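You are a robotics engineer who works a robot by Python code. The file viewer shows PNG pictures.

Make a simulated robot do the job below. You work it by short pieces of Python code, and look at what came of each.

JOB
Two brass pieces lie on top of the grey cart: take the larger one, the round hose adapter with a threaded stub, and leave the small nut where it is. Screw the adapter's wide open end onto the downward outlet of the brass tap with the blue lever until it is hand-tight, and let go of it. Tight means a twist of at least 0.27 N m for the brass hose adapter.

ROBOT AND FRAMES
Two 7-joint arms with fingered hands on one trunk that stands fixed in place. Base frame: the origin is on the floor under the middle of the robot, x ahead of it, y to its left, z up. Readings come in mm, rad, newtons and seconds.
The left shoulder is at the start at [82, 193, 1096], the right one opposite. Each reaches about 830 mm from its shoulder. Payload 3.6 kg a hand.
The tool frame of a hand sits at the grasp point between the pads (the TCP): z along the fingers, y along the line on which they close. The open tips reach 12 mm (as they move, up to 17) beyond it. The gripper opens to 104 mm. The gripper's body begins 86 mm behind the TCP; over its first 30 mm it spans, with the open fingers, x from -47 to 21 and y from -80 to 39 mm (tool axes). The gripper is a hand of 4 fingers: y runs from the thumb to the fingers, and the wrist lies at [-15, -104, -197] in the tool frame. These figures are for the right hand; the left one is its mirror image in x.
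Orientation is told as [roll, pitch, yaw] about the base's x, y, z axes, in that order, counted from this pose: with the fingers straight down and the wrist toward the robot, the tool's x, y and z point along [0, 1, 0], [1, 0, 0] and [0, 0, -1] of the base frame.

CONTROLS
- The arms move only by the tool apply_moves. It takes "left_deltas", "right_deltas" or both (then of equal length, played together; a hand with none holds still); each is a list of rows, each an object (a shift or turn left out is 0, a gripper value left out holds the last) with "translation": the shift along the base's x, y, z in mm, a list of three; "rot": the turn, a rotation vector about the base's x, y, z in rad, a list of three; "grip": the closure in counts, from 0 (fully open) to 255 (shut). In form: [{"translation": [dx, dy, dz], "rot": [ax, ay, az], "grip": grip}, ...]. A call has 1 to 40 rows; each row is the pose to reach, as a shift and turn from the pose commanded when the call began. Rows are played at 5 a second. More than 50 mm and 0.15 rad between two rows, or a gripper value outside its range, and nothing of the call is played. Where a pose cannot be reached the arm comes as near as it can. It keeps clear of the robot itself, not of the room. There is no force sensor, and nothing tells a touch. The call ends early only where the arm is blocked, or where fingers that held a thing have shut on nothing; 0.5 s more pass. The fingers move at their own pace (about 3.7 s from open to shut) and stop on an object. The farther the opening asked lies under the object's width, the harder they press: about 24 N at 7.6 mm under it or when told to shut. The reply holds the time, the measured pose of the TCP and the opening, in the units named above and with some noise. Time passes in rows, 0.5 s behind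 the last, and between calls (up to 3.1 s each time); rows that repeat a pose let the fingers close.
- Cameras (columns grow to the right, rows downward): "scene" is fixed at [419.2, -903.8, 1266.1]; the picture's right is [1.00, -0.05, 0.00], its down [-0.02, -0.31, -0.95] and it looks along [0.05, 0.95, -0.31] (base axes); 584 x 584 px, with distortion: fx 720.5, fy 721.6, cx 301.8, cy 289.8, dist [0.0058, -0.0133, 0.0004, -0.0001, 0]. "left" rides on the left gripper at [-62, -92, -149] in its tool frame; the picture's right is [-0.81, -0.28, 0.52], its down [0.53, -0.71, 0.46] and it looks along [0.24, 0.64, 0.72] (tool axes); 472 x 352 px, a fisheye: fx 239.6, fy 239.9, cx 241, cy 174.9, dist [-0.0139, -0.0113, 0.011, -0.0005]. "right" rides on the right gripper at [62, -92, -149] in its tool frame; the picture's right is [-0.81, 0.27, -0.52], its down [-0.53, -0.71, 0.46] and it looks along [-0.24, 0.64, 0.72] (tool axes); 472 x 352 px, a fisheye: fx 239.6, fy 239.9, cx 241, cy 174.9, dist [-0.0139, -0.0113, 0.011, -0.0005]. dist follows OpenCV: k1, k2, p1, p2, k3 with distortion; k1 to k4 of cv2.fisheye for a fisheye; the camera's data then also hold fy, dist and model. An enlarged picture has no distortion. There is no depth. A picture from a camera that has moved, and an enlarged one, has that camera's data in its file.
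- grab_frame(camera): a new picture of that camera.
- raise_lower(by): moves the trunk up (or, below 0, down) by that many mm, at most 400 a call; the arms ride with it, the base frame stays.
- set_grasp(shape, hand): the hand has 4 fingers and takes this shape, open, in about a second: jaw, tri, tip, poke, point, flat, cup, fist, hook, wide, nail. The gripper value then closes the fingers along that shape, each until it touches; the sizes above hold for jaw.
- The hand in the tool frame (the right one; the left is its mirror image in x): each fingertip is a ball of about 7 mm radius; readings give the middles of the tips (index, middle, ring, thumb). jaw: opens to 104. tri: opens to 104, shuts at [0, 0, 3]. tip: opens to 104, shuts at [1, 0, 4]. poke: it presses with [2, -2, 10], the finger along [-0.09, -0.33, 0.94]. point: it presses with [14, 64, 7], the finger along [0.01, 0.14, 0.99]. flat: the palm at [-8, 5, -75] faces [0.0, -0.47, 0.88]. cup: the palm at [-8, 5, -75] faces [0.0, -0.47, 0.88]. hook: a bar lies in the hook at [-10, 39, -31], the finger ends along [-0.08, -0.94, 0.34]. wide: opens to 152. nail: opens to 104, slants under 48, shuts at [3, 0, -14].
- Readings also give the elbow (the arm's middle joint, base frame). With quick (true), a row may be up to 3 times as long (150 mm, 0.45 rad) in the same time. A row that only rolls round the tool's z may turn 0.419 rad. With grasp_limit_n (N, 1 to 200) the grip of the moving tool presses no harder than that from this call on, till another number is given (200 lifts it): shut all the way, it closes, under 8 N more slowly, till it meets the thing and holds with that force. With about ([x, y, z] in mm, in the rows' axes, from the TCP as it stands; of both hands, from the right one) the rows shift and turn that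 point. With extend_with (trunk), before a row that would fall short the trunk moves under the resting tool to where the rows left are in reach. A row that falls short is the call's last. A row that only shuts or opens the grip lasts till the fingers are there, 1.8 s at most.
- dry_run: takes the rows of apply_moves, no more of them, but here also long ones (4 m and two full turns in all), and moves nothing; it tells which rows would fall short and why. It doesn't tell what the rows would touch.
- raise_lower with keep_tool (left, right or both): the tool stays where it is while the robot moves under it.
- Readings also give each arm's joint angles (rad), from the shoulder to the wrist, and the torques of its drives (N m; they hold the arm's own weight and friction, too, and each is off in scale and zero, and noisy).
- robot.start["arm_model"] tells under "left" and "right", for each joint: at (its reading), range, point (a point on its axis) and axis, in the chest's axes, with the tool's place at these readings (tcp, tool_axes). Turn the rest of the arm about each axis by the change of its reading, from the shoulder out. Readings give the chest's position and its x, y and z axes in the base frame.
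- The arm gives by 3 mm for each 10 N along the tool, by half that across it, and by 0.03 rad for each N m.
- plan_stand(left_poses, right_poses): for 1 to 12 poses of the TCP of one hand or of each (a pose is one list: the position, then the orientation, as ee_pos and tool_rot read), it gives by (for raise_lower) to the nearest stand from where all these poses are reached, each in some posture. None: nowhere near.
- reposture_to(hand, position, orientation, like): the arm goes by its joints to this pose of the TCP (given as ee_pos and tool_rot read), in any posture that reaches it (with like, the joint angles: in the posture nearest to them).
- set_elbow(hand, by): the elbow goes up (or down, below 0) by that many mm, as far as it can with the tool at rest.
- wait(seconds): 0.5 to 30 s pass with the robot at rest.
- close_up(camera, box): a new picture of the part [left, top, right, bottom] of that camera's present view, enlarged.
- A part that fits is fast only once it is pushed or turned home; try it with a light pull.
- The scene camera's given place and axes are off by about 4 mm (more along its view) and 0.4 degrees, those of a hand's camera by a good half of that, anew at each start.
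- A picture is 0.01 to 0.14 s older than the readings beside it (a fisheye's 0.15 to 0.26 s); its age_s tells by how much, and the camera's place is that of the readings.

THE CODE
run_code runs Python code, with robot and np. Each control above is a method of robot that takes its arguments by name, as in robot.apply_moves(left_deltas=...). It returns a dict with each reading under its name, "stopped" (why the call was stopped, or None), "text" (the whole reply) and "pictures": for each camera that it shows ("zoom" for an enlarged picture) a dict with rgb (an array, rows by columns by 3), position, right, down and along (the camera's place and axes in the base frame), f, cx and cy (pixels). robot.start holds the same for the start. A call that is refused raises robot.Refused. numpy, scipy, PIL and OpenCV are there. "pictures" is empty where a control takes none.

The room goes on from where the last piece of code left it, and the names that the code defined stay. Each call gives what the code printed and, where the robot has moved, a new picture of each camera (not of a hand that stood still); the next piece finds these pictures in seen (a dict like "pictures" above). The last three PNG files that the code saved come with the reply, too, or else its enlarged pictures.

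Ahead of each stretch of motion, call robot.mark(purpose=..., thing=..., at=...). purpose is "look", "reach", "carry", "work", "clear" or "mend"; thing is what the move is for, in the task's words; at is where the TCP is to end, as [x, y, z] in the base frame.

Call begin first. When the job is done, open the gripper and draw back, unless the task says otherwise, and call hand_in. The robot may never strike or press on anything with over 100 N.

Request:
begin()

```text
The code runs in /workdir/runs/start0.
time: 0.0
left_ee_pos: [491.8, 100.1, 1176.0]
left_tool_rot: [-0.001, 0.001, 0.001]
left_opening: 103.8
left_shape: jaw
left_fingertips: [[-5.6, 57.8, 2.8], [10.7, 59.1, 4.1], [27.6, 59.3, -0.3], [-0.1, -59.1, 1.9]]
left_joint angles: [2.443, 0.559, -0.986, 1.803, 1.353, -2.011, 1.108]
left_joint torques: [15.95, -0.65, 5.03, -2.46, -0.63, 0.29, 0.01]
left_elbow: [340.5, 338.1, 1191.5]
right_ee_pos: [436.1, -408.9, 1176.6]
right_tool_rot: [0.002, 0.001, -0.001]
right_opening: 103.8
right_shape: jaw
right_fingertips: [[5.1, 58.1, 3.0], [-11.3, 58.6, 4.2], [-28.5, 59.0, 0.5], [0.4, -58.3, 2.2]]
right_joint angles: [0.745, 1.969, 0.396, 1.703, 1.909, -1.421, 0.276]
right_joint torques: [6.33, 11.13, 5.65, -2.74, -0.19, 0.65, 0.03]
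right_elbow: [87.7, -475.6, 1228.9]
trunk travel left (down, up): [-328.0, 208.0]
chest position: [65.9, -0.0, 1108.0]
chest axes: [[0.8402, -0.0002, -0.5424], [0.0002, 1.0, 0.0], [0.5424, -0.0001, 0.8402]]
at 0 s; pictures: scene, right, left
```

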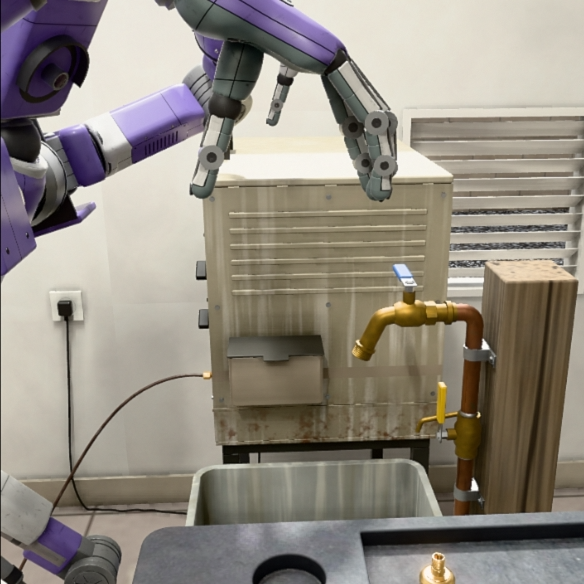

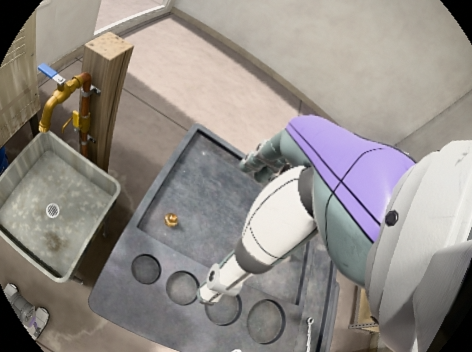

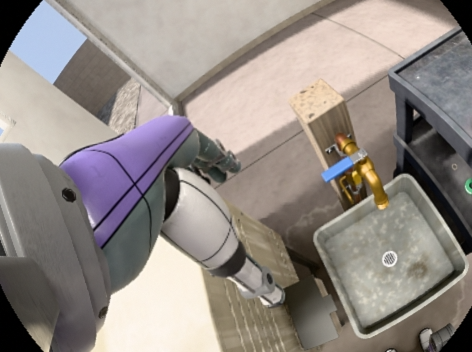

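```python
import json, cv2
from PIL import Image
s=robot.start
print(s.keys())
for k,v in s.items():
    if k not in('pictures','text'): print(k, v)
for c,p in s['pictures'].items():
    print(c,{k:v for k,v in p.items() if k!='rgb'})
def save(p,n): Image.fromarray(p['rgb']).save(n)
z1=robot.close_up(camera='scene',box=[335,255,475,395])['pictures']['zoom']; save(z1,'a.png')
z2=robot.close_up(camera='scene',box=[385,484,485,584])['pictures']['zoom']; save(z2,'b.png')
z3=robot.close_up(camera='right',box=[132,190,212,250])['pictures']['zoom']; save(z3,'c.png')
for z in (z1,z2,z3): print({k:(v if k!='rgb' else v.shape) for k,v in z.items()})
```

```text
dict_keys(['stopped', 'text', 'time', 'left_ee_pos', 'left_tool_rot', 'left_opening', 'left_shape', 'left_fingertips', 'left_joint angles', 'left_joint torques', 'left_elbow', 'right_ee_pos', 'right_tool_rot', 'right_opening', 'right_shape', 'right_fingertips', 'right_joint angles', 'right_joint torques', 'right_elbow', 'trunk travel left (down, up)', 'chest position', 'chest axes', 'pictures', 'arm_model'])
stopped None
time 0.0
left_ee_pos [491.8, 100.1, 1176.0]
left_tool_rot [-0.001, 0.001, 0.001]
left_opening 103.8
left_shape jaw
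left_fingertips [[-5.6, 57.8, 2.8], [10.7, 59.1, 4.1], [27.6, 59.3, -0.3], [-0.1, -59.1, 1.9]]
left_joint angles [2.443, 0.559, -0.986, 1.803, 1.353, -2.011, 1.108]
left_joint torques [15.95, -0.65, 5.03, -2.46, -0.63, 0.29, 0.01]
left_elbow [340.5, 338.1, 1191.5]
right_ee_pos [436.1, -408.9, 1176.6]
right_tool_rot [0.002, 0.001, -0.001]
right_opening 103.8
right_shape jaw
right_fingertips [[5.1, 58.1, 3.0], [-11.3, 58.6, 4.2], [-28.5, 59.0, 0.5], [0.4, -58.3, 2.2]]
right_joint angles [0.745, 1.969, 0.396, 1.703, 1.909, -1.421, 0.276]
right_joint torques [6.33, 11.13, 5.65, -2.74, -0.19, 0.65, 0.03]
right_elbow [87.7, -475.6, 1228.9]
trunk travel left (down, up) [-328.0, 208.0]
chest position [65.9, -0.0, 1108.0]
chest axes [[0.8402, -0.0002, -0.5424], [0.0002, 1.0, 0.0], [0.5424, -0.0001, 0.8402]]
arm_model {'left': {'at': [2.44276, 0.55851, -0.98576, 1.8024, 1.35246, -2.0101, 1.10776], 'range': [[-1.15192, 2.96706], [-0.40143, 2.56563], [-2.56563, 2.56563], [0.03491, 2.51327], [-2.86234, 2.86234], [-2.00713, 2.00713], [-3.00197, 3.00197]], 'point': [[20.0, 124.6, 0.0], [20.0, 192.6, 0.0], [71.1, 242.2, 60.8], [186.2, 337.3, 222.8], [176.8, 273.0, 294.3], [125.9, 114.4, 397.3], [177.5, 114.4, 378.4]], 'axis': [[0.0, -1.0, 0.0], [-0.7655, 0.0, 0.6434], [-0.5456, -0.53, -0.6492], [0.8265, -0.4682, -0.3124], [0.26, 0.8098, -0.526], [-0.3084, -0.4465, -0.8399], [-0.9387, 0.0, 0.3446]], 'slides': [False, False, False, False, False, False, False], 'tcp': [320.6, 99.4, 288.2], 'tool_axes': [[0.0001, 1.0, 0.0001], [0.8402, -0.0001, 0.5423], [0.5423, 0.0, -0.8402]]}, 'right': {'at': [0.74508, 1.96891, 0.39636, 1.70292, 1.90904, -1.4214, 0.27629], 'range': [[-1.15192, 2.96706], [-0.40143, 2.56563], [-2.56563, 2.56563], [0.03491, 2.51327], [-2.86234, 2.86234], [-2.00713, 2.00713],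 [-3.00197, 3.00197]], 'point': [[20.0, -124.6, 0.0], [20.0, -192.6, 0.0], [-4.6, -278.9, 26.7], [-49.3, -475.8, 114.8], [-12.1, -477.0, 204.0], [79.4, -424.2, 368.9], [131.1, -424.2, 349.9]], 'axis': [[0.0, -1.0, 0.0], [-0.735, 0.0, -0.6781], [-0.2629, -0.9218, 0.285], [-0.8604, 0.3577, 0.3631], [0.4675, 0.2699, 0.8418], [0.094, -0.962, 0.2562], [0.9388, 0.0, -0.3445]], 'slides': [False, False, False, False, False, False, False], 'tcp': [274.2, -409.2, 259.8], 'tool_axes': [[0.0, 1.0, -0.0001], [0.8401, 0.0001, 0.5425], [0.5425, -0.0001, -0.8401]]}}
scene {'position': array([ 419.2, -903.8, 1266.1]), 'right': array([ 0.9986, -0.0523,  0.    ]), 'down': array([-0.0164, -0.3122, -0.9499]), 'along': array([ 0.0497,  0.9486, -0.3127]), 'f': 720.5, 'cx': 301.8, 'cy': 289.8, 'fy': 721.6, 'dist': array([ 0.0058, -0.0133,  0.0004, -0.0001,  0.    ]), 'model': 'radial', 'age_s': 0.024}
right {'position': array([ 345. , -347.2, 1325.9]), 'right': array([ 0.2756, -0.81  ,  0.5176]), 'down': array([-0.7133, -0.5333, -0.4547]), 'along': array([ 0.6444, -0.2439, -0.7248]), 'f': 239.6, 'cx': 241.0, 'cy': 174.9, 'fy': 239.9, 'dist': array([-0.0139, -0.0113,  0.011 , -0.0005]), 'model': 'fisheye', 'age_s': 0.23}
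left {'position': array([ 400.2,   37.5, 1324.6]), 'right': array([-0.2755, -0.8104, -0.517 ]), 'down': array([-0.7133,  0.5329, -0.4552]), 'along': array([ 0.6444,  0.2433, -0.7249]), 'f': 239.6, 'cx': 241.0, 'cy': 174.9, 'fy': 239.9, 'dist': array([-0.0139, -0.0113,  0.011 , -0.0005]), 'model': 'fisheye', 'age_s': 0.192}
{'position': array([ 419.2, -903.8, 1266.1]), 'right': array([ 0.9986, -0.0523,  0.    ]), 'down': array([-0.0164, -0.3122, -0.9499]), 'along': array([ 0.0497,  0.9486, -0.3127]), 'f': 3005.9, 'cx': -138.6, 'cy': 145.3, 'age_s': 0.024, 'rgb': (584, 584, 3)}
{'position': array([ 419.2, -903.8, 1266.1]), 'right': array([ 0.9986, -0.0523,  0.    ]), 'down': array([-0.0164, -0.3122, -0.9499]), 'along': array([ 0.0497,  0.9486, -0.3127]), 'f': 4207.8, 'cx': -485.5, 'cy': -1130.6, 'age_s': 0.024, 'rgb': (584, 584, 3)}
{'position': array([ 345. , -347.2, 1325.9]), 'right': array([ 0.2756, -0.81  ,  0.5176]), 'down': array([-0.7133, -0.5333, -0.4547]), 'along': array([ 0.6444, -0.2439, -0.7248]), 'f': 1213.0, 'cx': 619.3, 'cy': -15.9, 'age_s': 0.23, 'rgb': (472, 472, 3)}
at 0 s; pictures: a.png, b.png, c.png
```

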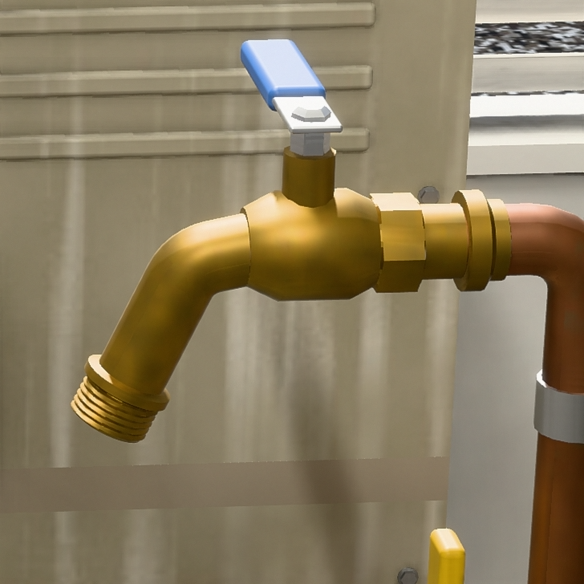

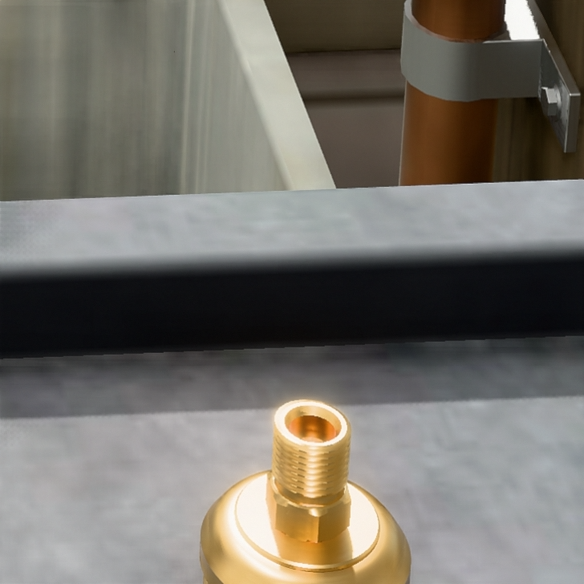

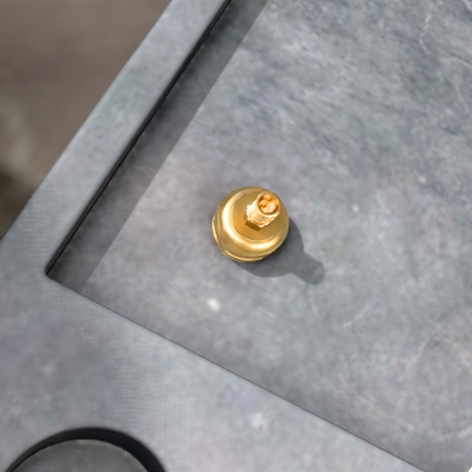

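```python
z4=robot.close_up(camera='left',box=[340,150,410,220])['pictures']['zoom']; save(z4,'a.png')
z5=robot.close_up(camera='right',box=[22,72,92,142])['pictures']['zoom']; save(z5,'b.png')
z6=robot.close_up(camera='right',box=[152,199,192,239])['pictures']['zoom']; save(z6,'c.png')
for z in (z4,z5,z6): print({k:(v if k!='rgb' else v.shape) for k,v in z.items()})
```

```text
{'position': array([ 400.2,   37.5, 1324.6]), 'right': array([-0.2755, -0.8104, -0.517 ]), 'down': array([-0.7133,  0.5329, -0.4552]), 'along': array([ 0.6444,  0.2433, -0.7249]), 'f': 1081.0, 'cx': -475.8, 'cy': 178.4, 'age_s': 0.192, 'rgb': (472, 472, 3)}
{'position': array([ 345. , -347.2, 1325.9]), 'right': array([ 0.2756, -0.81  ,  0.5176]), 'down': array([-0.7133, -0.5333, -0.4547]), 'along': array([ 0.6444, -0.2439, -0.7248]), 'f': 620.2, 'cx': 923.9, 'cy': 502.5, 'age_s': 0.23, 'rgb': (472, 472, 3)}
{'position': array([ 345. , -347.2, 1325.9]), 'right': array([ 0.2756, -0.81  ,  0.5176]), 'down': array([-0.7133, -0.5333, -0.4547]), 'along': array([ 0.6444, -0.2439, -0.7248]), 'f': 1760.8, 'cx': 772.5, 'cy': -108.2, 'age_s': 0.23, 'rgb': (472, 472, 3)}
at 0 s; pictures: a.png, b.png, c.png
```

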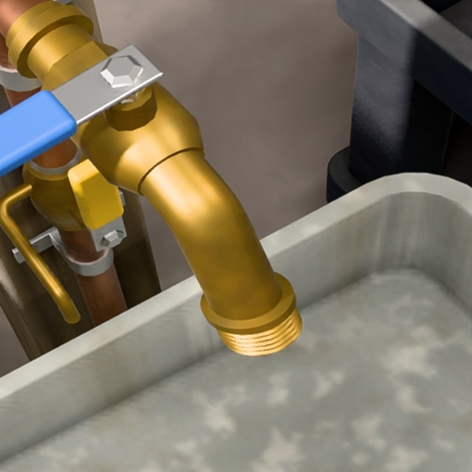

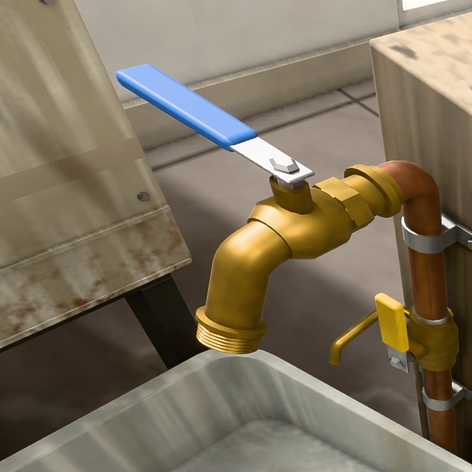

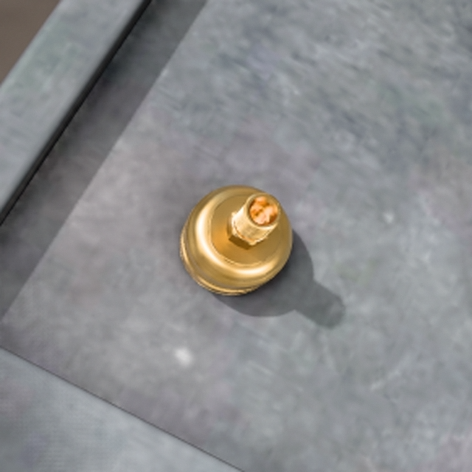

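```python
np.set_printoptions(precision=3,suppress=True)
def ray(p,u,v):
    x=(u-p['cx'])/p['f']; y=(v-p['cy'])/p.get('fy',p['f'])
    if p.get('model')=='fisheye':
        q=cv2.fisheye.undistortPoints(np.array([[[x,y]]],float),np.eye(3),np.array(p['dist'],float))[0,0]; x,y=q
    elif p.get('model')=='radial':
        q=cv2.undistortPoints(np.array([[[x,y]]],float),np.eye(3),np.array(p['dist'],float))[0,0]; x,y=q
    d=x*np.array(p['right'])+y*np.array(p['down'])+np.array(p['along'])
    return np.array(p['position'],float),d/np.linalg.norm(d)
def tri(*obs):
    A=np.zeros((3,3));b=np.zeros(3);rs=[]
    for p,u,v in obs:
        o,d=ray(p,u,v);M=np.eye(3)-np.outer(d,d);A+=M;b+=M@o;rs.append((o,M))
    X=np.linalg.solve(A,b)
    return X,[round(float(np.linalg.norm(M@(X-o))),2) for o,M in rs]
def proj(p,X):
    X=np.atleast_2d(X)-np.array(p['position'])
    c=np.stack([X@p['right'],X@p['down'],X@p['along']],1)
    x=c[:,0]/c[:,2];y=c[:,1]/c[:,2]
    if p.get('model')=='fisheye':
        r=np.hypot(c[:,0],c[:,1]);th=np.arctan2(r,c[:,2]);k=p['dist']
        td=th*(1+k[0]*th**2+k[1]*th**4+k[2]*th**6+k[3]*th**8)
        x=c[:,0]/r*td;y=c[:,1]/r*td
    elif p.get('model')=='radial':
        k=p['dist'];r2=x*x+y*y;g=1+k[0]*r2+k[1]*r2*r2
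        x,y=x*g+2*k[2]*x*y+k[3]*(r2+2*x*x), y*g+k[2]*(r2+2*y*y)+2*k[3]*x*y
    return np.stack([p['cx']+p['f']*x,p['cy']+p.get('fy',p['f'])*y],1)
print('stub top',tri((z2,311,421),(z3,268,204),(z6,263,210)))
print('lever bolt',tri((z1,311,111),(z4,122,69),(z5,284,163)))
print('lever end',tri((z1,266,42),(z5,133,69)))
print('collar',tri((z1,127,383),(z4,248,301),(z5,231,322)))
print('outlet end',tri((z1,110,420),(z4,262,330),(z5,228,338)))
```

```text
stub top (array([ 559.322, -398.925,  858.375]), [2.82, 1.56, 1.26])
lever bolt (array([596.357, -52.435, 991.497]), [3.48, 1.23, 2.42])
lever end (array([595.378,  16.888, 993.449]), [3.03, 3.03])
collar (array([543.007, -52.209, 905.015]), [3.3, 1.14, 2.31])
outlet end (array([537.657, -51.77 , 892.914]), [3.55, 2.6, 1.06])
at 0 s; pictures: none, as the robot has not moved
```

```python
P0=robot.start['pictures']
def up(p,n,k=2,box=None):
    im=Image.fromarray(p['rgb'])
    if box: im=im.crop(box)
    im.resize((int(im.width*k),int(im.height*k)),Image.LANCZOS).save(n)
up(P0['scene'],'a.png',2);up(P0['right'],'b.png',3);up(P0['left'],'c.png',3)
```

```text
at 0 s; pictures: a.png, b.png, c.png
```

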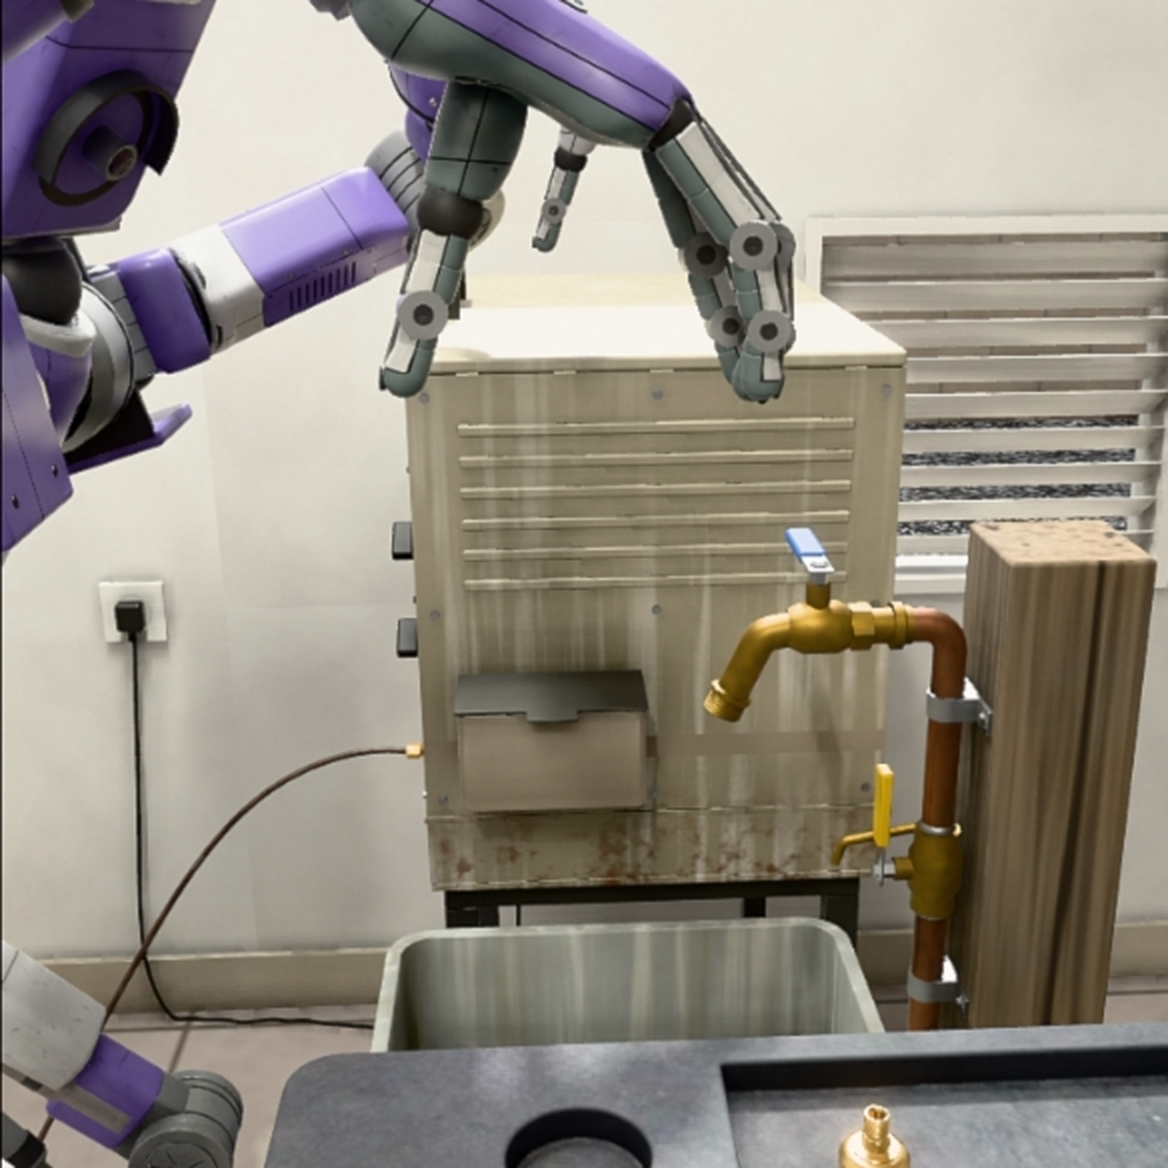

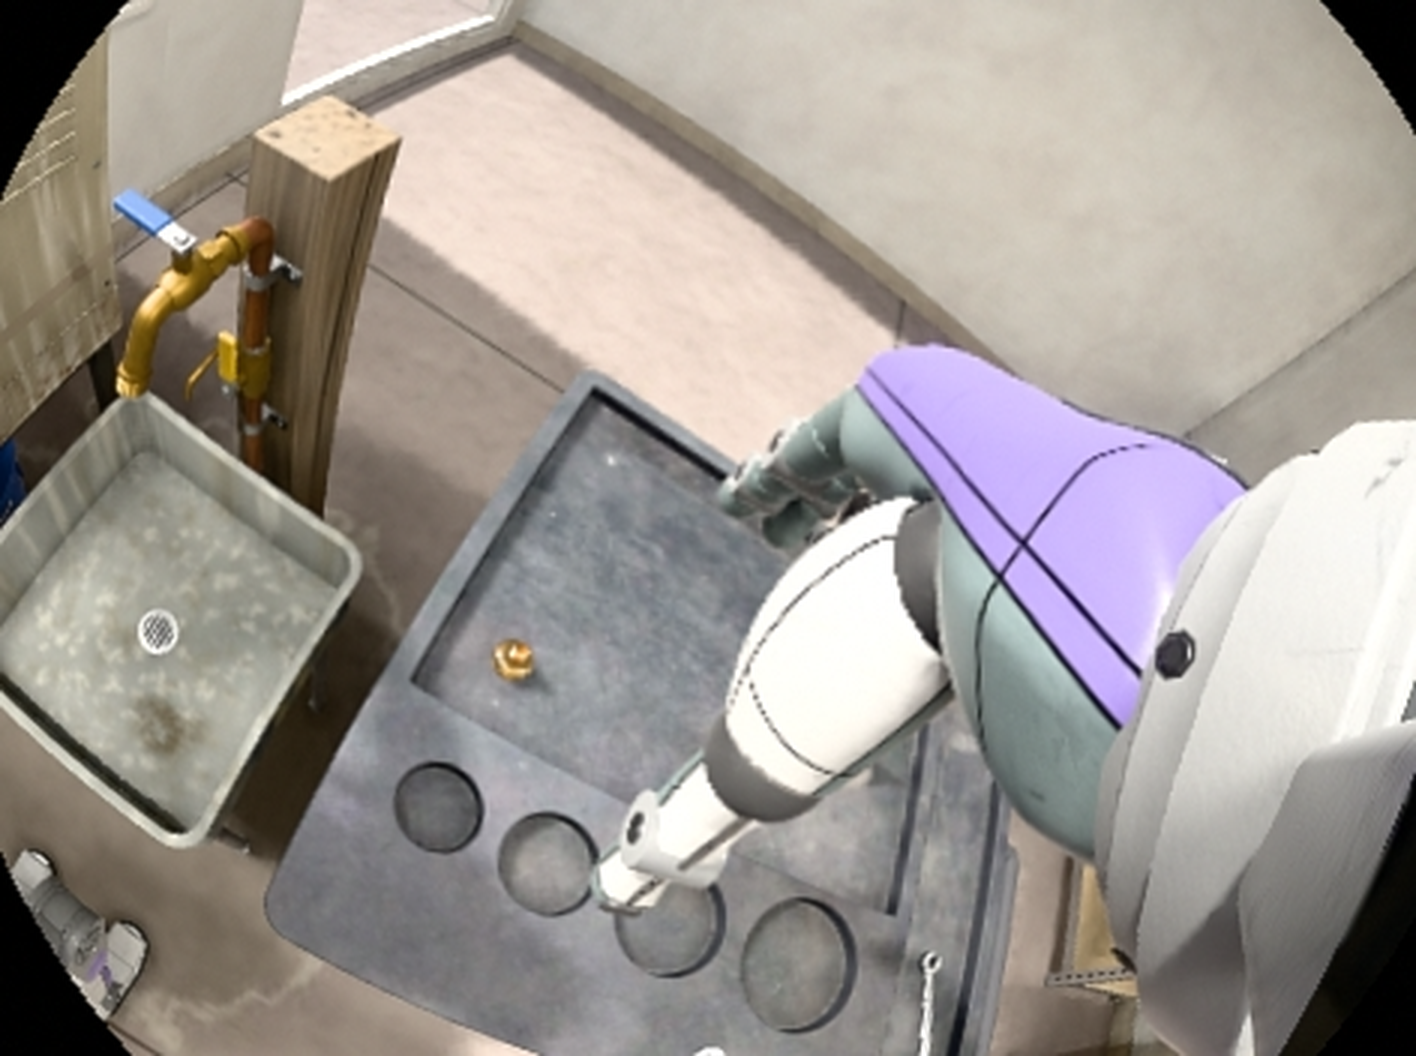

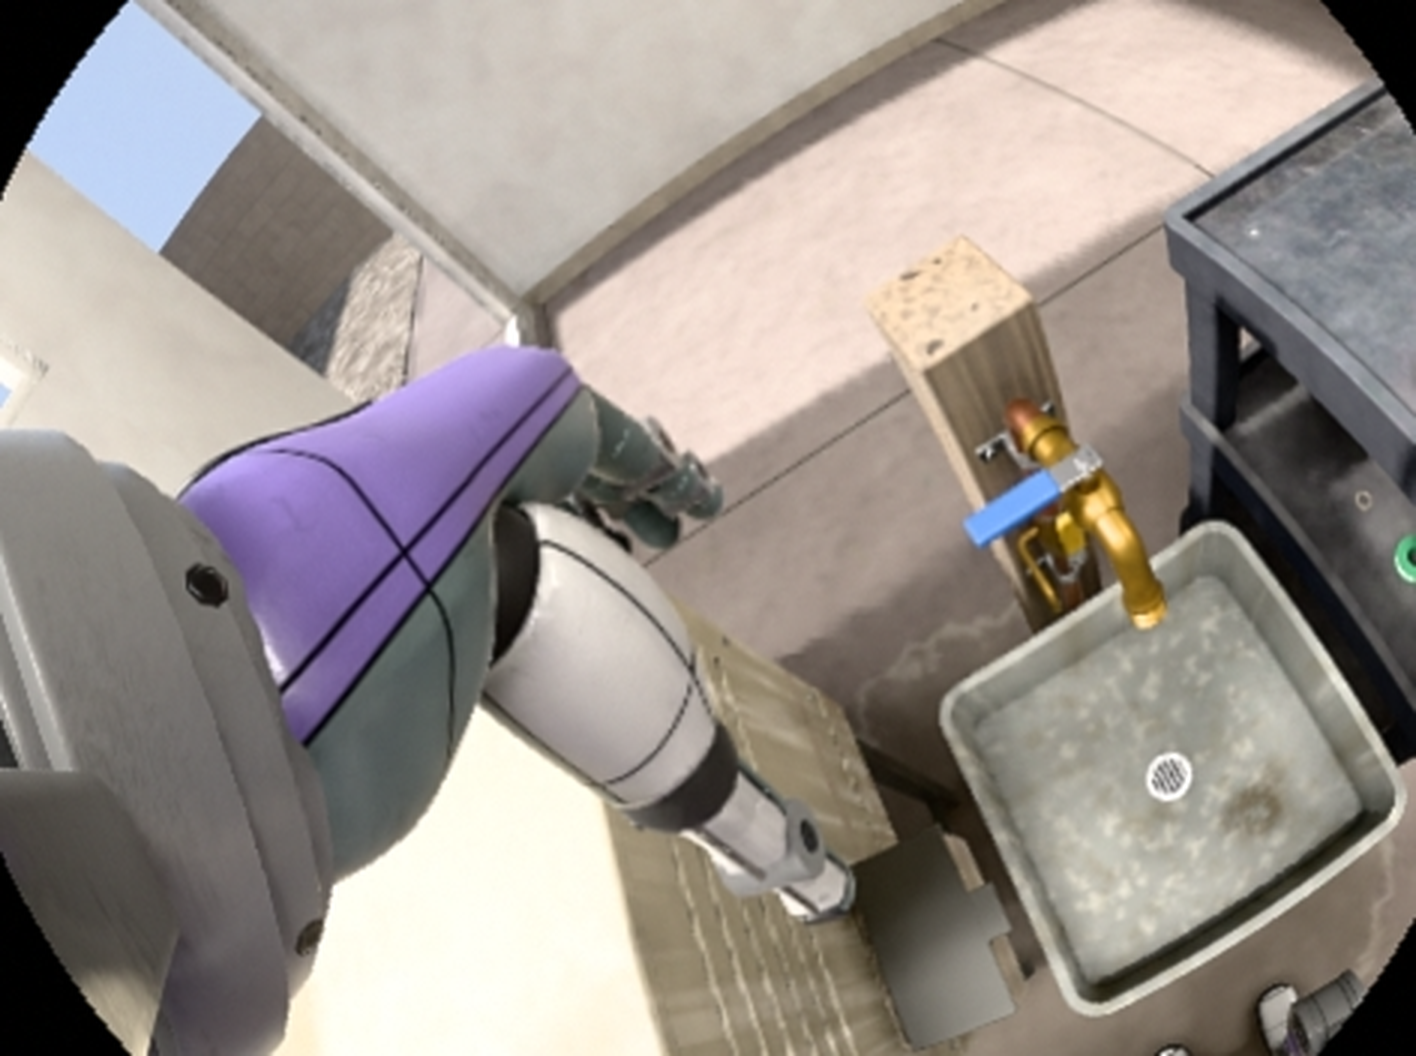

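```python
S,Rr,L=P0['scene'],P0['right'],P0['left']
def s_(u,v): return (S,u/2-.25,v/2-.25)
def r_(u,v): return (Rr,u/3-.33,v/3-.33)
def l_(u,v): return (L,u/3-.33,v/3-.33)
print('basin far-left',tri(s_(832,921),r_(138,392),l_(942,700)))
print('basin far-right',tri(r_(362,560),l_(1225,520)))
print('basin near-right',tri(r_(185,846),l_(1404,805)))
print('basin near-left',tri(s_(398,936),l_(1085,1014)))
print('drain',tri(r_(157,632),l_(1167,776)))
print('post a',tri(s_(1010,567),r_(329,179),l_(1033,299)))
print('post b',tri(s_(1157,562),r_(402,139),l_(961,235)))
print('post c',tri(s_(971,524),r_(254,134),l_(921,368)))
print('post d',tri(s_(1103,520),r_(329,96),l_(865,300)))
print('tray corner',tri(s_(721,1064),r_(412,681)))
print('cart far corner',tri(r_(594,388),l_(1186,219)))
print('cabinet corner',tri(s_(888,880),r_(120,325),l_(894,843)))
print('cabinet box',tri(s_(648,708),l_(935,825)), tri(s_(456,713),l_(1017,1012)))
z7=robot.close_up(camera='right',box=[230,210,340,320])['pictures']['zoom']; save(z7,'a.png')
z8=robot.close_up(camera='scene',box=[170,0,410,240])['pictures']['zoom']; save(z8,'b.png')
z9=robot.close_up(camera='scene',box=[335,310,405,380])['pictures']['zoom']; save(z9,'c.png')
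```

```text
basin far-left (array([657.065, 118.934, 629.071]), [4.03, 5.6, 1.83])
basin far-right (array([ 648.366, -229.166,  635.331]), [0.41, 0.41])
basin near-right (array([ 305.694, -224.082,  626.44 ]), [0.16, 0.16])
basin near-left (array([306.053, 121.835, 628.202]), [0.1, 0.1])
drain (array([480.747, -50.084, 509.814]), [2.22, 2.22])
post a (array([ 703.461,  -93.778, 1001.754]), [2.46, 2.3, 0.45])
post b (array([ 792.049,  -94.678, 1001.666]), [4.45, 4.83, 0.38])
post c (array([ 704.649,   -9.188, 1002.734]), [3.65, 4.17, 0.59])
post d (array([ 791.018,   -9.81 , 1002.709]), [5.72, 4.29, 1.46])
tray corner (array([ 501.762, -340.7  ,  842.504]), [1.46, 1.46])
cart far corner (array([ 826.192, -340.214,  847.027]), [0.9, 0.9])
cabinet corner (array([656.109, 204.372, 629.482]), [68.7, 43.21, 110.03])
cabinet box (array([507.408, 142.026, 814.36 ]), [1.31, 1.31]) (array([355.772, 140.334, 814.684]), [2.02, 2.02])
at 0 s; pictures: a.png, b.png, c.png
```

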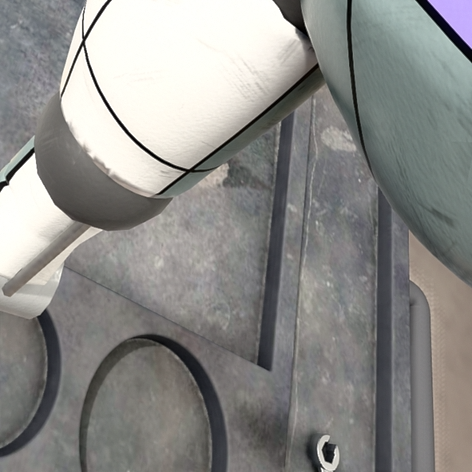

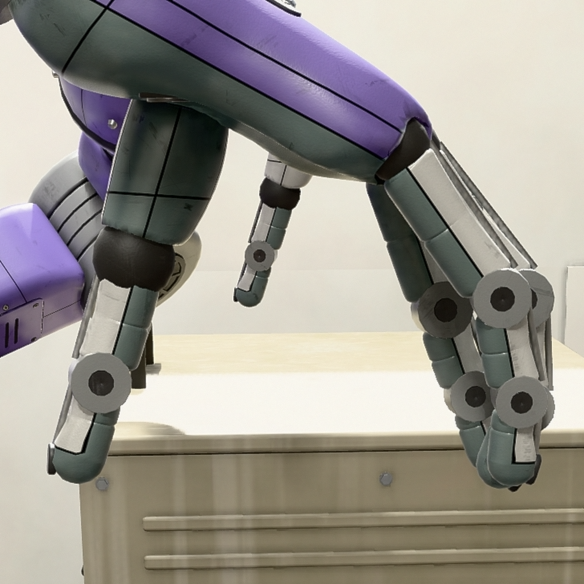

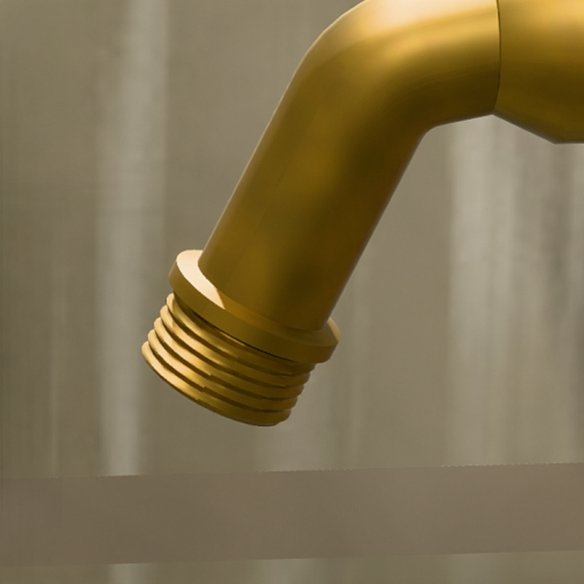

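```python
from scipy.spatial.transform import Rotation as Rot
from scipy.optimize import least_squares
def onplane(ob,ax,val):
    o,d=ray(*ob);return o+d*(val-o[ax])/d[ax]
for y in (190,200,210): print('cab top',onplane(s_(410,362),1,y),onplane(s_(905,355),1,y),'box back',onplane(s_(640,671),1,y))
print('cart near corner',onplane(r_(265,912),2,845),onplane(s_(300,1060),2,845),onplane(s_(1160,1024),2,845))
AM=robot.start['arm_model']
R0=np.array([[0,1,0],[1,0,0],[0,0,-1.]]).T
def rpy2R(r): return Rot.from_euler('xyz',r).as_matrix()@R0
def R2rpy(R): return Rot.from_matrix(R@R0.T).as_euler('xyz')
def fk(q,side='right',cp=None,ca=None,full=False):
    m=AM[side];R=np.eye(3);t=np.zeros(3);pts=[];axs=[]
    cp=np.array(robot.start['chest position'] if cp is None else cp);C=np.array(robot.start['chest axes'] if ca is None else ca).T
    for i in range(7):
        p=np.array(m['point'][i]);a=np.array(m['axis'][i]);a=a/np.linalg.norm(a)
        pts.append(cp+C@(R@p+t));axs.append(C@R@a)
        Ri=Rot.from_rotvec(a*(q[i]-m['at'][i])).as_matrix()
        t=R@(p-Ri@p)+t;R=R@Ri
    P=cp+C@(R@np.array(m['tcp'])+t);RR=C@R@np.array(m['tool_axes']).T
    return (P,RR,np.array(pts),np.array(axs)) if full else (P,RR)
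print(fk(robot.start['right_joint angles'],full=True))
tilt=np.radians(25);ax=np.array([np.sin(tilt),0,np.cos(tilt)])
def Rup(roll,ax=ax):
    y=np.array([1.,0,0]);y=y-ax*(y@ax);y/=np.linalg.norm(y)
    return Rot.from_rotvec(ax*roll).as_matrix()@np.stack([np.cross(y,ax),y,ax],1)
O=np.array([538,-52,893.])
for deg in range(-180,181,20):
    r=robot.plan_stand(right_poses=[list(O-12*ax)+list(R2rpy(Rup(np.radians(deg))))])
    print(deg,r['text'][:150].replace('\n',' '))
```

```text
cab top [ 329.422  190.    1081.604] [ 708.349  190.    1083.64 ] box back [505.918 190.    826.847]
cab top [ 328.601  200.    1079.917] [ 710.993  200.    1081.972] box back [506.711 200.    822.832]
cab top [ 327.78   210.    1078.231] [ 713.636  210.    1080.304] box back [507.504 210.    818.816]
cart near corner [ 309.962 -325.529  845.   ] [ 307.74  -330.075  845.   ] [ 718.45  -323.905  845.   ]
(array([ 437.185, -409.305, 1177.453]), array([[-0.,  1.,  0.],
       [ 1.,  0., -0.],
       [-0.,  0., -1.]]), array([[  82.679, -124.604, 1097.152],
       [  82.665, -192.604, 1097.152],
       [  76.463, -278.898, 1132.937],
       [  86.662, -475.794, 1231.212],
       [ 166.324, -477.011, 1285.946],
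       [ 332.698, -424.252, 1374.786],
       [ 365.829, -424.264, 1330.779]]), array([[-0.   , -1.   ,  0.   ],
       [-0.985,  0.   , -0.171],
       [-0.066, -0.922,  0.382],
       [-0.525,  0.358,  0.772],
       [ 0.85 ,  0.27 ,  0.453],
       [ 0.218, -0.962,  0.164],
       [ 0.602, -0.   , -0.799]]))
-180 by: -300.0
-160 by: -300.0
-140 by: -300.0
-120 by: -300.0
-100 by: -200.0
-80 by: -200.0
-60 by: -100.0
-40 by: -100.0
-20 by: -100.0
0 by: 0.0
20 by: 0.0
40 by: 0.0
60 by: 0.0
80 by: -100.0
100 by: -100.0
120 by: -200.0
140 by: -200.0
160 by: -200.0
180 by: -300.0
at 0 s; pictures: scene
```

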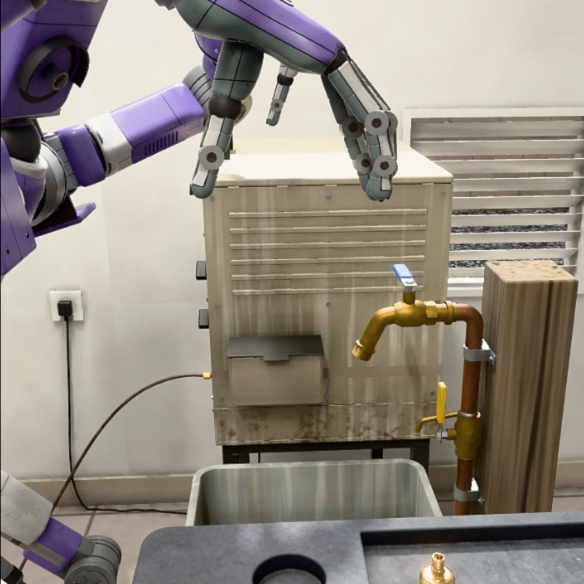

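```python
CP=np.array(robot.start['chest position'])
def ik(P,R,q0,side='right',cp=None,ca=None,elbow=None,we=0.0,it=60,marg=0.02):
    rg=np.array(AM[side]['range']);lo=rg[:,0]+marg;hi=rg[:,1]-marg
    q=np.clip(np.array(q0,float),lo,hi)
    for k in range(it):
        p,r,pts,axs=fk(q,side,cp,ca,True)
        e=np.r_[(P-p)/300,Rot.from_matrix(R@r.T).as_rotvec()]
        if np.linalg.norm(e)<1e-4 and elbow is None: break
        J=np.r_[np.cross(axs,p-pts).T/300,axs.T]
        free=np.ones(7,bool)
        for _ in range(3):
            Jf=J*free;Ji=Jf.T@np.linalg.inv(Jf@Jf.T+1e-4*np.eye(6));dq=Ji@e
            if elbow is not None:
                Je=np.zeros((3,7));Je[:,:3]=np.cross(axs[:3],pts[3]-pts[:3]).T/300
                dq=dq+(np.diag(free*1.)-Ji@Jf)@(Je.T@((elbow-pts[3])/300))*we
            bad=((q+dq<lo)&(q<=lo+1e-9))|((q+dq>hi)&(q>=hi-1e-9))
            if not bad.any(): break
            free&=~bad
        n=np.abs(dq).max()
        if n>0.3: dq*=0.3/n
        q=np.clip(q+dq,lo,hi)
    p,r,pts,axs=fk(q,side,cp,ca,True)
    return q,np.linalg.norm(P-p),np.linalg.norm(Rot.from_matrix(R@r.T).as_rotvec()),pts
rng=np.random.default_rng(0);rg=np.array(AM['right']['range'])
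for dz in (0,-150):
  print('dz',dz)
  for k in range(14):
    q,ep,er,pts=ik(O-8*ax,Rup(0.3),rng.uniform(rg[:,0],rg[:,1]),cp=CP+[0,0,dz])
    if ep<1 and er<.01: print(q,pts[3].round(),pts[5].round())
```

```text
dz 0
[ 0.46  -0.184 -0.205  1.608 -0.22   0.539 -2.979] [  77. -130.  790.] [357. -69. 751.]
[ 0.438 -0.38  -0.006  1.608 -0.697  0.634 -2.636] [ 73. -77. 806.] [357. -69. 751.]
[ 0.438 -0.38  -0.006  1.608 -0.697  0.634 -2.635] [ 73. -77. 806.] [357. -69. 751.]
[ 0.439 -0.345 -0.041  1.608 -0.623  0.611 -2.686] [ 72. -86. 803.] [357. -69. 751.]
[ 0.46  -0.183 -0.206  1.608 -0.216  0.539 -2.982] [  77. -130.  790.] [357. -69. 751.]
[ 0.438 -0.38  -0.005  1.608  2.444 -0.634  0.507] [ 73. -77. 806.] [357. -69. 751.]
dz -150
[ 0.498 -0.274 -0.246  2.061  1.647 -0.11   1.373] [  88. -101.  647.] [357. -69. 751.]
[ 0.536 -0.148 -0.327  2.061 -1.922 -0.033 -1.267] [  99. -137.  639.] [357. -69. 751.]
[ 0.531 -0.16  -0.319  2.061  0.992  0.021  2.094] [  98. -134.  640.] [357. -69. 751.]
[ 1.084  0.524 -1.068  2.062  1.83   0.953  1.787] [ 233. -327.  707.] [357. -69. 751.]
[ 0.521 -0.193 -0.298  2.061 -1.013  0.022 -2.203] [  95. -125.  642.] [357. -69. 751.]
[ 0.525 -0.179 -0.306  2.061  2.82  -0.012  0.255] [  96. -128.  641.] [357. -69. 751.]
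[ 0.527 -0.175 -0.309  2.061  0.1    0.012  2.978] [  96. -130.  640.] [357. -69. 751.]
[ 0.527 -0.172 -0.311  2.061 -2.828 -0.012 -0.377] [  96. -130.  640.] [357. -69. 751.]
[ 0.528 -0.172 -0.311  2.061 -2.806 -0.012 -0.398] [  96. -130.  640.] [357. -69. 751.]
at 0 s; pictures: none, as the robot has not moved
```

```python
for dz in (0,-80,-160):
  print('dz',dz)
  cp=CP+[0,0,dz]
  q0,ep,er,pts=ik(O-8*ax,Rup(0.35),[1.084,0.524,-1.068,2.062,1.83,0.953,1.787],cp=cp,elbow=np.array([170,-290,800+dz]),we=.5)
  res={}
  for degs in (range(20,201,20),range(20,-161,-20)):
    q=q0
    for d in degs:
        q,ep,er,pts=ik(O-8*ax,Rup(np.radians(d)),q,cp=cp,elbow=np.array([170,-290,800+dz]),we=.5,it=30)
        res[d]=(q,ep,er,pts)
  for d in sorted(res):
    q,ep,er,pts=res[d]
    if ep<8: print(d,q.round(2),round(ep,1),round(er,3),pts[3].round(),pts[5].round())
```

```text
dz 0
-80 [ 1.15 -0.17 -1.02  0.64  1.34  1.96  1.2 ] 0.0 0.0 [ 261. -115.  851.] [448.  53. 708.]
-60 [ 1.05 -0.03 -1.06  1.    1.37  1.76  1.3 ] 0.0 0.0 [ 238. -158.  827.] [416.  46. 724.]
-40 [ 0.98  0.09 -1.08  1.25  1.4   1.55  1.47] 0.0 0.0 [ 218. -195.  815.] [387.  27. 737.]
-20 [ 0.91  0.2  -1.06  1.44  1.4   1.33  1.69] 0.0 0.0 [ 200. -230.  809.] [367.  -2. 746.]
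0 [ 0.85  0.3  -1.01  1.56  1.34  1.09  1.99] 0.0 0.0 [ 182. -261.  808.] [357. -37. 751.]
20 [ 0.81  0.37 -0.94  1.61  1.16  0.88  2.42] 0.0 0.0 [ 169. -285.  810.] [358. -74. 751.]
40 [ 0.81  0.43 -0.9   1.59  0.87  0.79  2.98] 0.0 0.0 [ 168. -303.  817.] [ 370. -108.  745.]
dz -80
-120 [ 1.17 -0.31 -0.31  0.62  0.5   1.99  0.67] 0.0 0.0 [270. -88. 789.] [510.  31. 679.]
-100 [ 1.18 -0.11 -0.92  0.89  1.12  1.96  0.7 ] 0.0 0.0 [ 273. -136.  775.] [481.  48. 693.]
-80 [ 1.11 -0.04 -0.96  1.13  1.23  1.8   0.86] 0.0 0.0 [ 255. -156.  758.] [448.  53. 708.]
-60 [ 1.04  0.04 -0.99  1.36  1.34  1.62  1.03] 0.0 0.0 [ 237. -181.  745.] [416.  46. 723.]
-40 [ 0.97  0.13 -1.    1.56  1.43  1.43  1.22] 0.0 0.0 [ 219. -209.  736.] [387.  27. 737.]
-20 [ 0.91  0.23 -0.98  1.72  1.49  1.21  1.44] 0.0 0.0 [ 201. -239.  731.] [367.  -2. 746.]
0 [ 0.85  0.31 -0.92  1.83  1.5   0.96  1.71] 0.0 0.0 [ 182. -267.  729.] [357. -37. 751.]
20 [ 0.79  0.38 -0.82  1.88  1.38  0.69  2.12] 0.0 0.0 [ 165. -289.  730.] [358. -74. 751.]
40 [ 0.76  0.43 -0.73  1.86  1.    0.52  2.8 ] 0.0 0.0 [ 157. -304.  734.] [ 370. -108.  745.]
dz -160
-160 [ 1.25 -0.01 -0.7   0.94  0.5   1.9  -0.24] 0.0 0.0 [ 296. -171.  709.] [545. -30. 663.]
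-140 [ 1.25 -0.05 -0.76  0.96  0.7   1.91  0.03] 0.0 0.0 [ 295. -156.  709.] [532.   4. 669.]
-120 [ 1.22 -0.07 -0.81  1.06  0.88  1.86  0.27] 0.0 0.0 [ 287. -151.  703.] [510.  31. 679.]
-100 [ 1.18 -0.05 -0.86  1.22  1.05  1.77  0.47] 0.0 0.0 [ 275. -155.  692.] [481.  48. 693.]
-80 [ 1.12 -0.01 -0.9   1.4   1.21  1.64  0.64] 0.0 0.0 [ 261. -166.  681.] [448.  53. 708.]
-60 [ 1.07  0.04 -0.92  1.59  1.36  1.49  0.81] 0.0 0.0 [ 246. -183.  670.] [416.  46. 723.]
-40 [ 1.01  0.11 -0.92  1.77  1.5   1.32  0.98] 0.0 0.0 [ 231. -205.  661.] [387.  27. 737.]
-20 [ 0.95  0.19 -0.9   1.92  1.64  1.12  1.16] 0.0 0.0 [ 214. -231.  655.] [367.  -2. 746.]
0 [ 0.89  0.27 -0.83  2.03  1.74  0.88  1.39] 0.0 0.0 [ 196. -257.  652.] [357. -37. 751.]
20 [ 0.82  0.34 -0.72  2.09  1.77  0.59  1.69] 0.0 0.0 [ 178. -277.  651.] [358. -74. 751.]
40 [ 0.77  0.36 -0.6   2.07  1.48  0.29  2.3 ] 0.0 0.0 [ 165. -289.  650.] [ 370. -108.  745.]
60 [ 1.22  0.74 -1.15  2.    1.38  0.72  2.98] 0.0 0.0 [ 243. -383.  747.] [ 392. -135.  735.]
120 [ 0.9   0.12 -0.28  1.52  2.8  -1.16  2.12] 0.1 0.0 [ 209. -223.  652.] [ 487. -150.  690.]
140 [ 0.98  0.02 -0.23  1.33  2.84 -1.42  2.37] 0.0 0.0 [ 233. -192.  662.] [ 515. -131.  677.]
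160 [ 1.05 -0.13 -0.11  1.15  2.84 -1.64  2.69] 0.0 0.0 [ 250. -148.  676.] [ 536. -102.  668.]
180 [ 1.13 -0.29  0.04  0.98  2.84 -1.81  2.98] 6.5 0.029 [ 265. -106.  698.] [549. -62. 661.]
at 0 s; pictures: none, as the robot has not moved
```

```python
for dz in (0,-80,-130):
  print('dz',dz)
  cp=CP+[0,0,dz]
  q0,ep,er,pts=ik(O-8*ax,Rup(0.35),[1.084,0.524,-1.068,2.062,1.83-np.pi,-0.953,1.787-np.pi],cp=cp,elbow=np.array([170,-290,800+dz]),we=.5)
  res={}
  for degs in (range(20,201,20),range(20,-161,-20)):
    q=q0
    for d in degs:
        q,ep,er,pts=ik(O-8*ax,Rup(np.radians(d)),q,cp=cp,elbow=np.array([170,-290,800+dz]),we=.5,it=30)
        res[d]=(q,ep,er,pts)
  for d in sorted(res):
    q,ep,er,pts=res[d]
    if ep<8: print(d,q.round(2),round(ep,1),round(er,3),pts[3].round(),pts[5].round())
A=np.array([559.3,-399,835.])
for dz in (0,-100):
 for yaw in (-60,-30,0,30,60):
    q,ep,er,pts=ik(A,rpy2R([0,0,np.radians(yaw)]),robot.start['right_joint angles'],cp=CP+[0,0,dz]);print(dz,yaw,q.round(2),round(ep,1),pts[3].round(),pts[5].round())
```

```text
dz 0
-80 [ 1.15 -0.17 -1.01  0.64 -1.8  -1.96 -1.94] 0.0 0.0 [ 261. -114.  852.] [448.  53. 708.]
-60 [ 1.05 -0.03 -1.06  1.   -1.77 -1.76 -1.84] 0.0 0.0 [ 238. -157.  827.] [416.  46. 724.]
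-40 [ 0.98  0.09 -1.08  1.25 -1.74 -1.55 -1.67] 0.0 0.0 [ 218. -195.  815.] [387.  27. 737.]
-20 [ 0.91  0.2  -1.06  1.44 -1.74 -1.33 -1.45] 0.0 0.0 [ 200. -230.  809.] [367.  -2. 746.]
0 [ 0.85  0.3  -1.01  1.56 -1.8  -1.09 -1.15] 0.0 0.0 [ 182. -261.  808.] [357. -37. 751.]
20 [ 0.81  0.37 -0.94  1.61 -1.98 -0.88 -0.72] 0.0 0.0 [ 169. -285.  810.] [358. -74. 751.]
40 [ 0.79  0.42 -0.88  1.59 -2.3  -0.77 -0.14] 0.0 0.0 [ 165. -300.  814.] [ 370. -108.  745.]
60 [ 0.8   0.42 -0.8   1.49 -2.69 -0.84  0.5 ] 0.0 0.0 [ 170. -301.  816.] [ 392. -135.  734.]
80 [ 0.91  0.42 -0.86  1.33 -2.84 -1.07  0.93] 0.0 0.0 [ 196. -301.  826.] [ 421. -152.  721.]
100 [ 1.05  0.39 -0.99  1.11 -2.84 -1.38  1.25] 0.0 0.0 [ 233. -288.  840.] [ 454. -157.  705.]
120 [ 1.16  0.26 -1.05  0.8  -2.84 -1.72  1.57] 0.0 0.0 [ 267. -249.  850.] [ 487. -150.  690.]
dz -80
-120 [ 1.17 -0.31 -0.31  0.62 -2.64 -1.99 -2.47] 0.0 0.0 [270. -88. 789.] [510.  31. 679.]
-100 [ 1.18 -0.11 -0.92  0.88 -2.02 -1.96 -2.45] 0.0 0.0 [ 273. -136.  775.] [481.  48. 693.]
-80 [ 1.11 -0.04 -0.96  1.13 -1.91 -1.8  -2.28] 0.0 0.0 [ 255. -156.  758.] [448.  54. 708.]
-60 [ 1.04  0.04 -0.99  1.36 -1.81 -1.62 -2.11] 0.0 0.0 [ 237. -181.  745.] [416.  46. 724.]
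-40 [ 0.97  0.13 -1.    1.56 -1.71 -1.43 -1.92] 0.0 0.0 [ 219. -209.  736.] [387.  27. 737.]
-20 [ 0.91  0.23 -0.98  1.72 -1.65 -1.21 -1.71] 0.0 0.0 [ 201. -239.  731.] [367.  -2. 746.]
0 [ 0.85  0.31 -0.92  1.83 -1.64 -0.96 -1.43] 0.0 0.0 [ 182. -267.  729.] [357. -37. 751.]
20 [ 0.79  0.38 -0.82  1.88 -1.76 -0.69 -1.02] 0.0 0.0 [ 165. -289.  730.] [358. -74. 751.]
40 [ 0.76  0.43 -0.73  1.86 -2.14 -0.52 -0.34] 0.0 0.0 [ 157. -304.  734.] [ 370. -108.  745.]
60 [ 0.78  0.45 -0.68  1.78 -2.66 -0.57  0.47] 0.0 0.0 [ 163. -312.  739.] [ 392. -135.  734.]
80 [ 0.88  0.49 -0.75  1.64 -2.84 -0.8   0.97] 0.0 0.0 [ 189. -322.  752.] [ 421. -152.  721.]
100 [ 1.02  0.49 -0.87  1.46 -2.84 -1.1   1.28] 0.0 0.0 [ 223. -320.  768.] [ 454. -157.  705.]
120 [ 1.13  0.42 -0.94  1.25 -2.84 -1.41  1.58] 0.0 0.0 [ 252. -297.  775.] [ 487. -150.  690.]
140 [ 1.2   0.28 -0.94  1.01 -2.84 -1.7   1.9 ] 0.0 0.0 [ 276. -258.  779.] [ 515. -131.  677.]
160 [ 1.24  0.11 -0.84  0.76 -2.84 -1.95  2.27] 0.0 0.0 [ 292. -206.  785.] [ 536. -102.  668.]
dz -130
-140 [ 1.22 -0.14 -0.61  0.81 -2.56 -1.97 -2.98] 0.0 0.0 [ 287. -134.  737.] [533.   4. 669.]
-120 [ 1.23 -0.09 -0.83  0.94 -2.23 -1.95 -2.8 ] 0.0 0.0 [ 286. -144.  734.] [510.  31. 679.]
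-100 [ 1.17 -0.06 -0.88  1.11 -2.08 -1.84 -2.6 ] 0.0 0.0 [ 273. -151.  722.] [481.  48. 693.]
-80 [ 1.11 -0.02 -0.92  1.31 -1.93 -1.7  -2.42] 0.0 0.0 [ 257. -164.  709.] [448.  54. 708.]
-60 [ 1.05  0.05 -0.95  1.51 -1.8  -1.54 -2.25] 0.0 0.0 [ 242. -184.  697.] [416.  46. 724.]
-40 [ 0.99  0.13 -0.95  1.7  -1.67 -1.36 -2.07] 0.0 0.0 [ 225. -208.  689.] [387.  27. 737.]
-20 [ 0.93  0.21 -0.93  1.85 -1.57 -1.15 -1.87] 0.0 0.0 [ 208. -236.  683.] [367.  -2. 746.]
0 [ 0.87  0.3  -0.86  1.96 -1.5  -0.9  -1.63] 0.0 0.0 [ 189. -262.  681.] [357. -37. 751.]
20 [ 0.8   0.36 -0.76  2.02 -1.54 -0.61 -1.27] 0.0 0.0 [ 171. -283.  680.] [358. -74. 751.]
40 [ 0.76  0.39 -0.65  2.   -1.92 -0.37 -0.58] 0.0 0.0 [ 160. -296.  682.] [ 370. -108.  745.]
60 [ 0.8   0.46 -0.63  1.92 -2.58 -0.41  0.41] 0.0 0.0 [ 170. -315.  692.] [ 392. -135.  734.]
80 [ 0.89  0.5  -0.68  1.79 -2.84 -0.64  1.  ] 0.0 0.0 [ 191. -327.  706.] [ 421. -152.  721.]
100 [ 1.02  0.52 -0.8   1.62 -2.84 -0.95  1.31] 0.0 0.0 [ 222. -330.  723.] [ 454. -157.  705.]
120 [ 1.12  0.46 -0.87  1.43 -2.84 -1.25  1.61] 0.0 0.0 [ 250. -311.  730.] [ 487. -150.  690.]
140 [ 1.19  0.34 -0.87  1.23 -2.84 -1.52  1.92] 0.0 0.0 [ 271. -277.  732.] [ 515. -131.  677.]
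160 [ 1.22  0.19 -0.8   1.03 -2.84 -1.75  2.26] 0.0 0.0 [ 285. -232.  731.] [ 536. -102.  668.]
180 [ 1.23  0.04 -0.68  0.87 -2.82 -1.91  2.64] 0.0 0.0 [ 292. -186.  734.] [546. -67. 663.]
200 [ 1.24 -0.07 -0.63  0.8  -2.7  -1.99  2.98] 0.6 0.002 [ 293. -154.  738.] [544. -31. 664.]
0 -60 [-0.38  2.33  0.42  1.73  1.2  -1.05  2.03] 0.0 [ 281. -410. 1205.] [ 494. -316. 1032.]
0 -30 [-0.3   2.14  0.38  1.8   1.02 -0.77  1.57] 0.0 [ 236. -449. 1191.] [ 461. -360. 1032.]
0 0 [-0.25  2.04  0.33  1.71  1.38 -0.43  0.7 ] 0.0 [ 211. -466. 1179.] [ 455. -414. 1032.]
0 30 [-0.44  1.97  0.57  1.48  2.28 -0.56 -0.68] 0.0 [ 211. -474. 1148.] [ 476. -464. 1032.]
0 60 [-0.64  2.1   0.69  1.14  2.72 -0.97 -1.48] 0.0 [ 254. -452. 1138.] [ 520. -497. 1032.]
-100 -60 [-0.11  2.37  0.36  1.74  1.42 -1.12  1.83] 0.0 [ 249. -403. 1160.] [ 494. -316. 1032.]
-100 -30 [ 0.01  2.18  0.31  1.82  1.32 -0.86  1.32] 0.0 [ 205. -444. 1138.] [ 461. -360. 1032.]
-100 0 [ 0.03  2.02  0.33  1.73  1.64 -0.67  0.47] 0.0 [ 181. -469. 1107.] [ 455. -414. 1032.]
-100 30 [-0.14  1.98  0.5   1.5   2.24 -0.77 -0.57] 0.0 [ 192. -473. 1085.] [ 476. -464. 1032.]
-100 60 [-0.39  2.1   0.67  1.16  2.63 -1.14 -1.31] 0.0 [ 238. -453. 1077.] [ 520. -497. 1032.]
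at 0 s; pictures: none, as the robot has not moved
```

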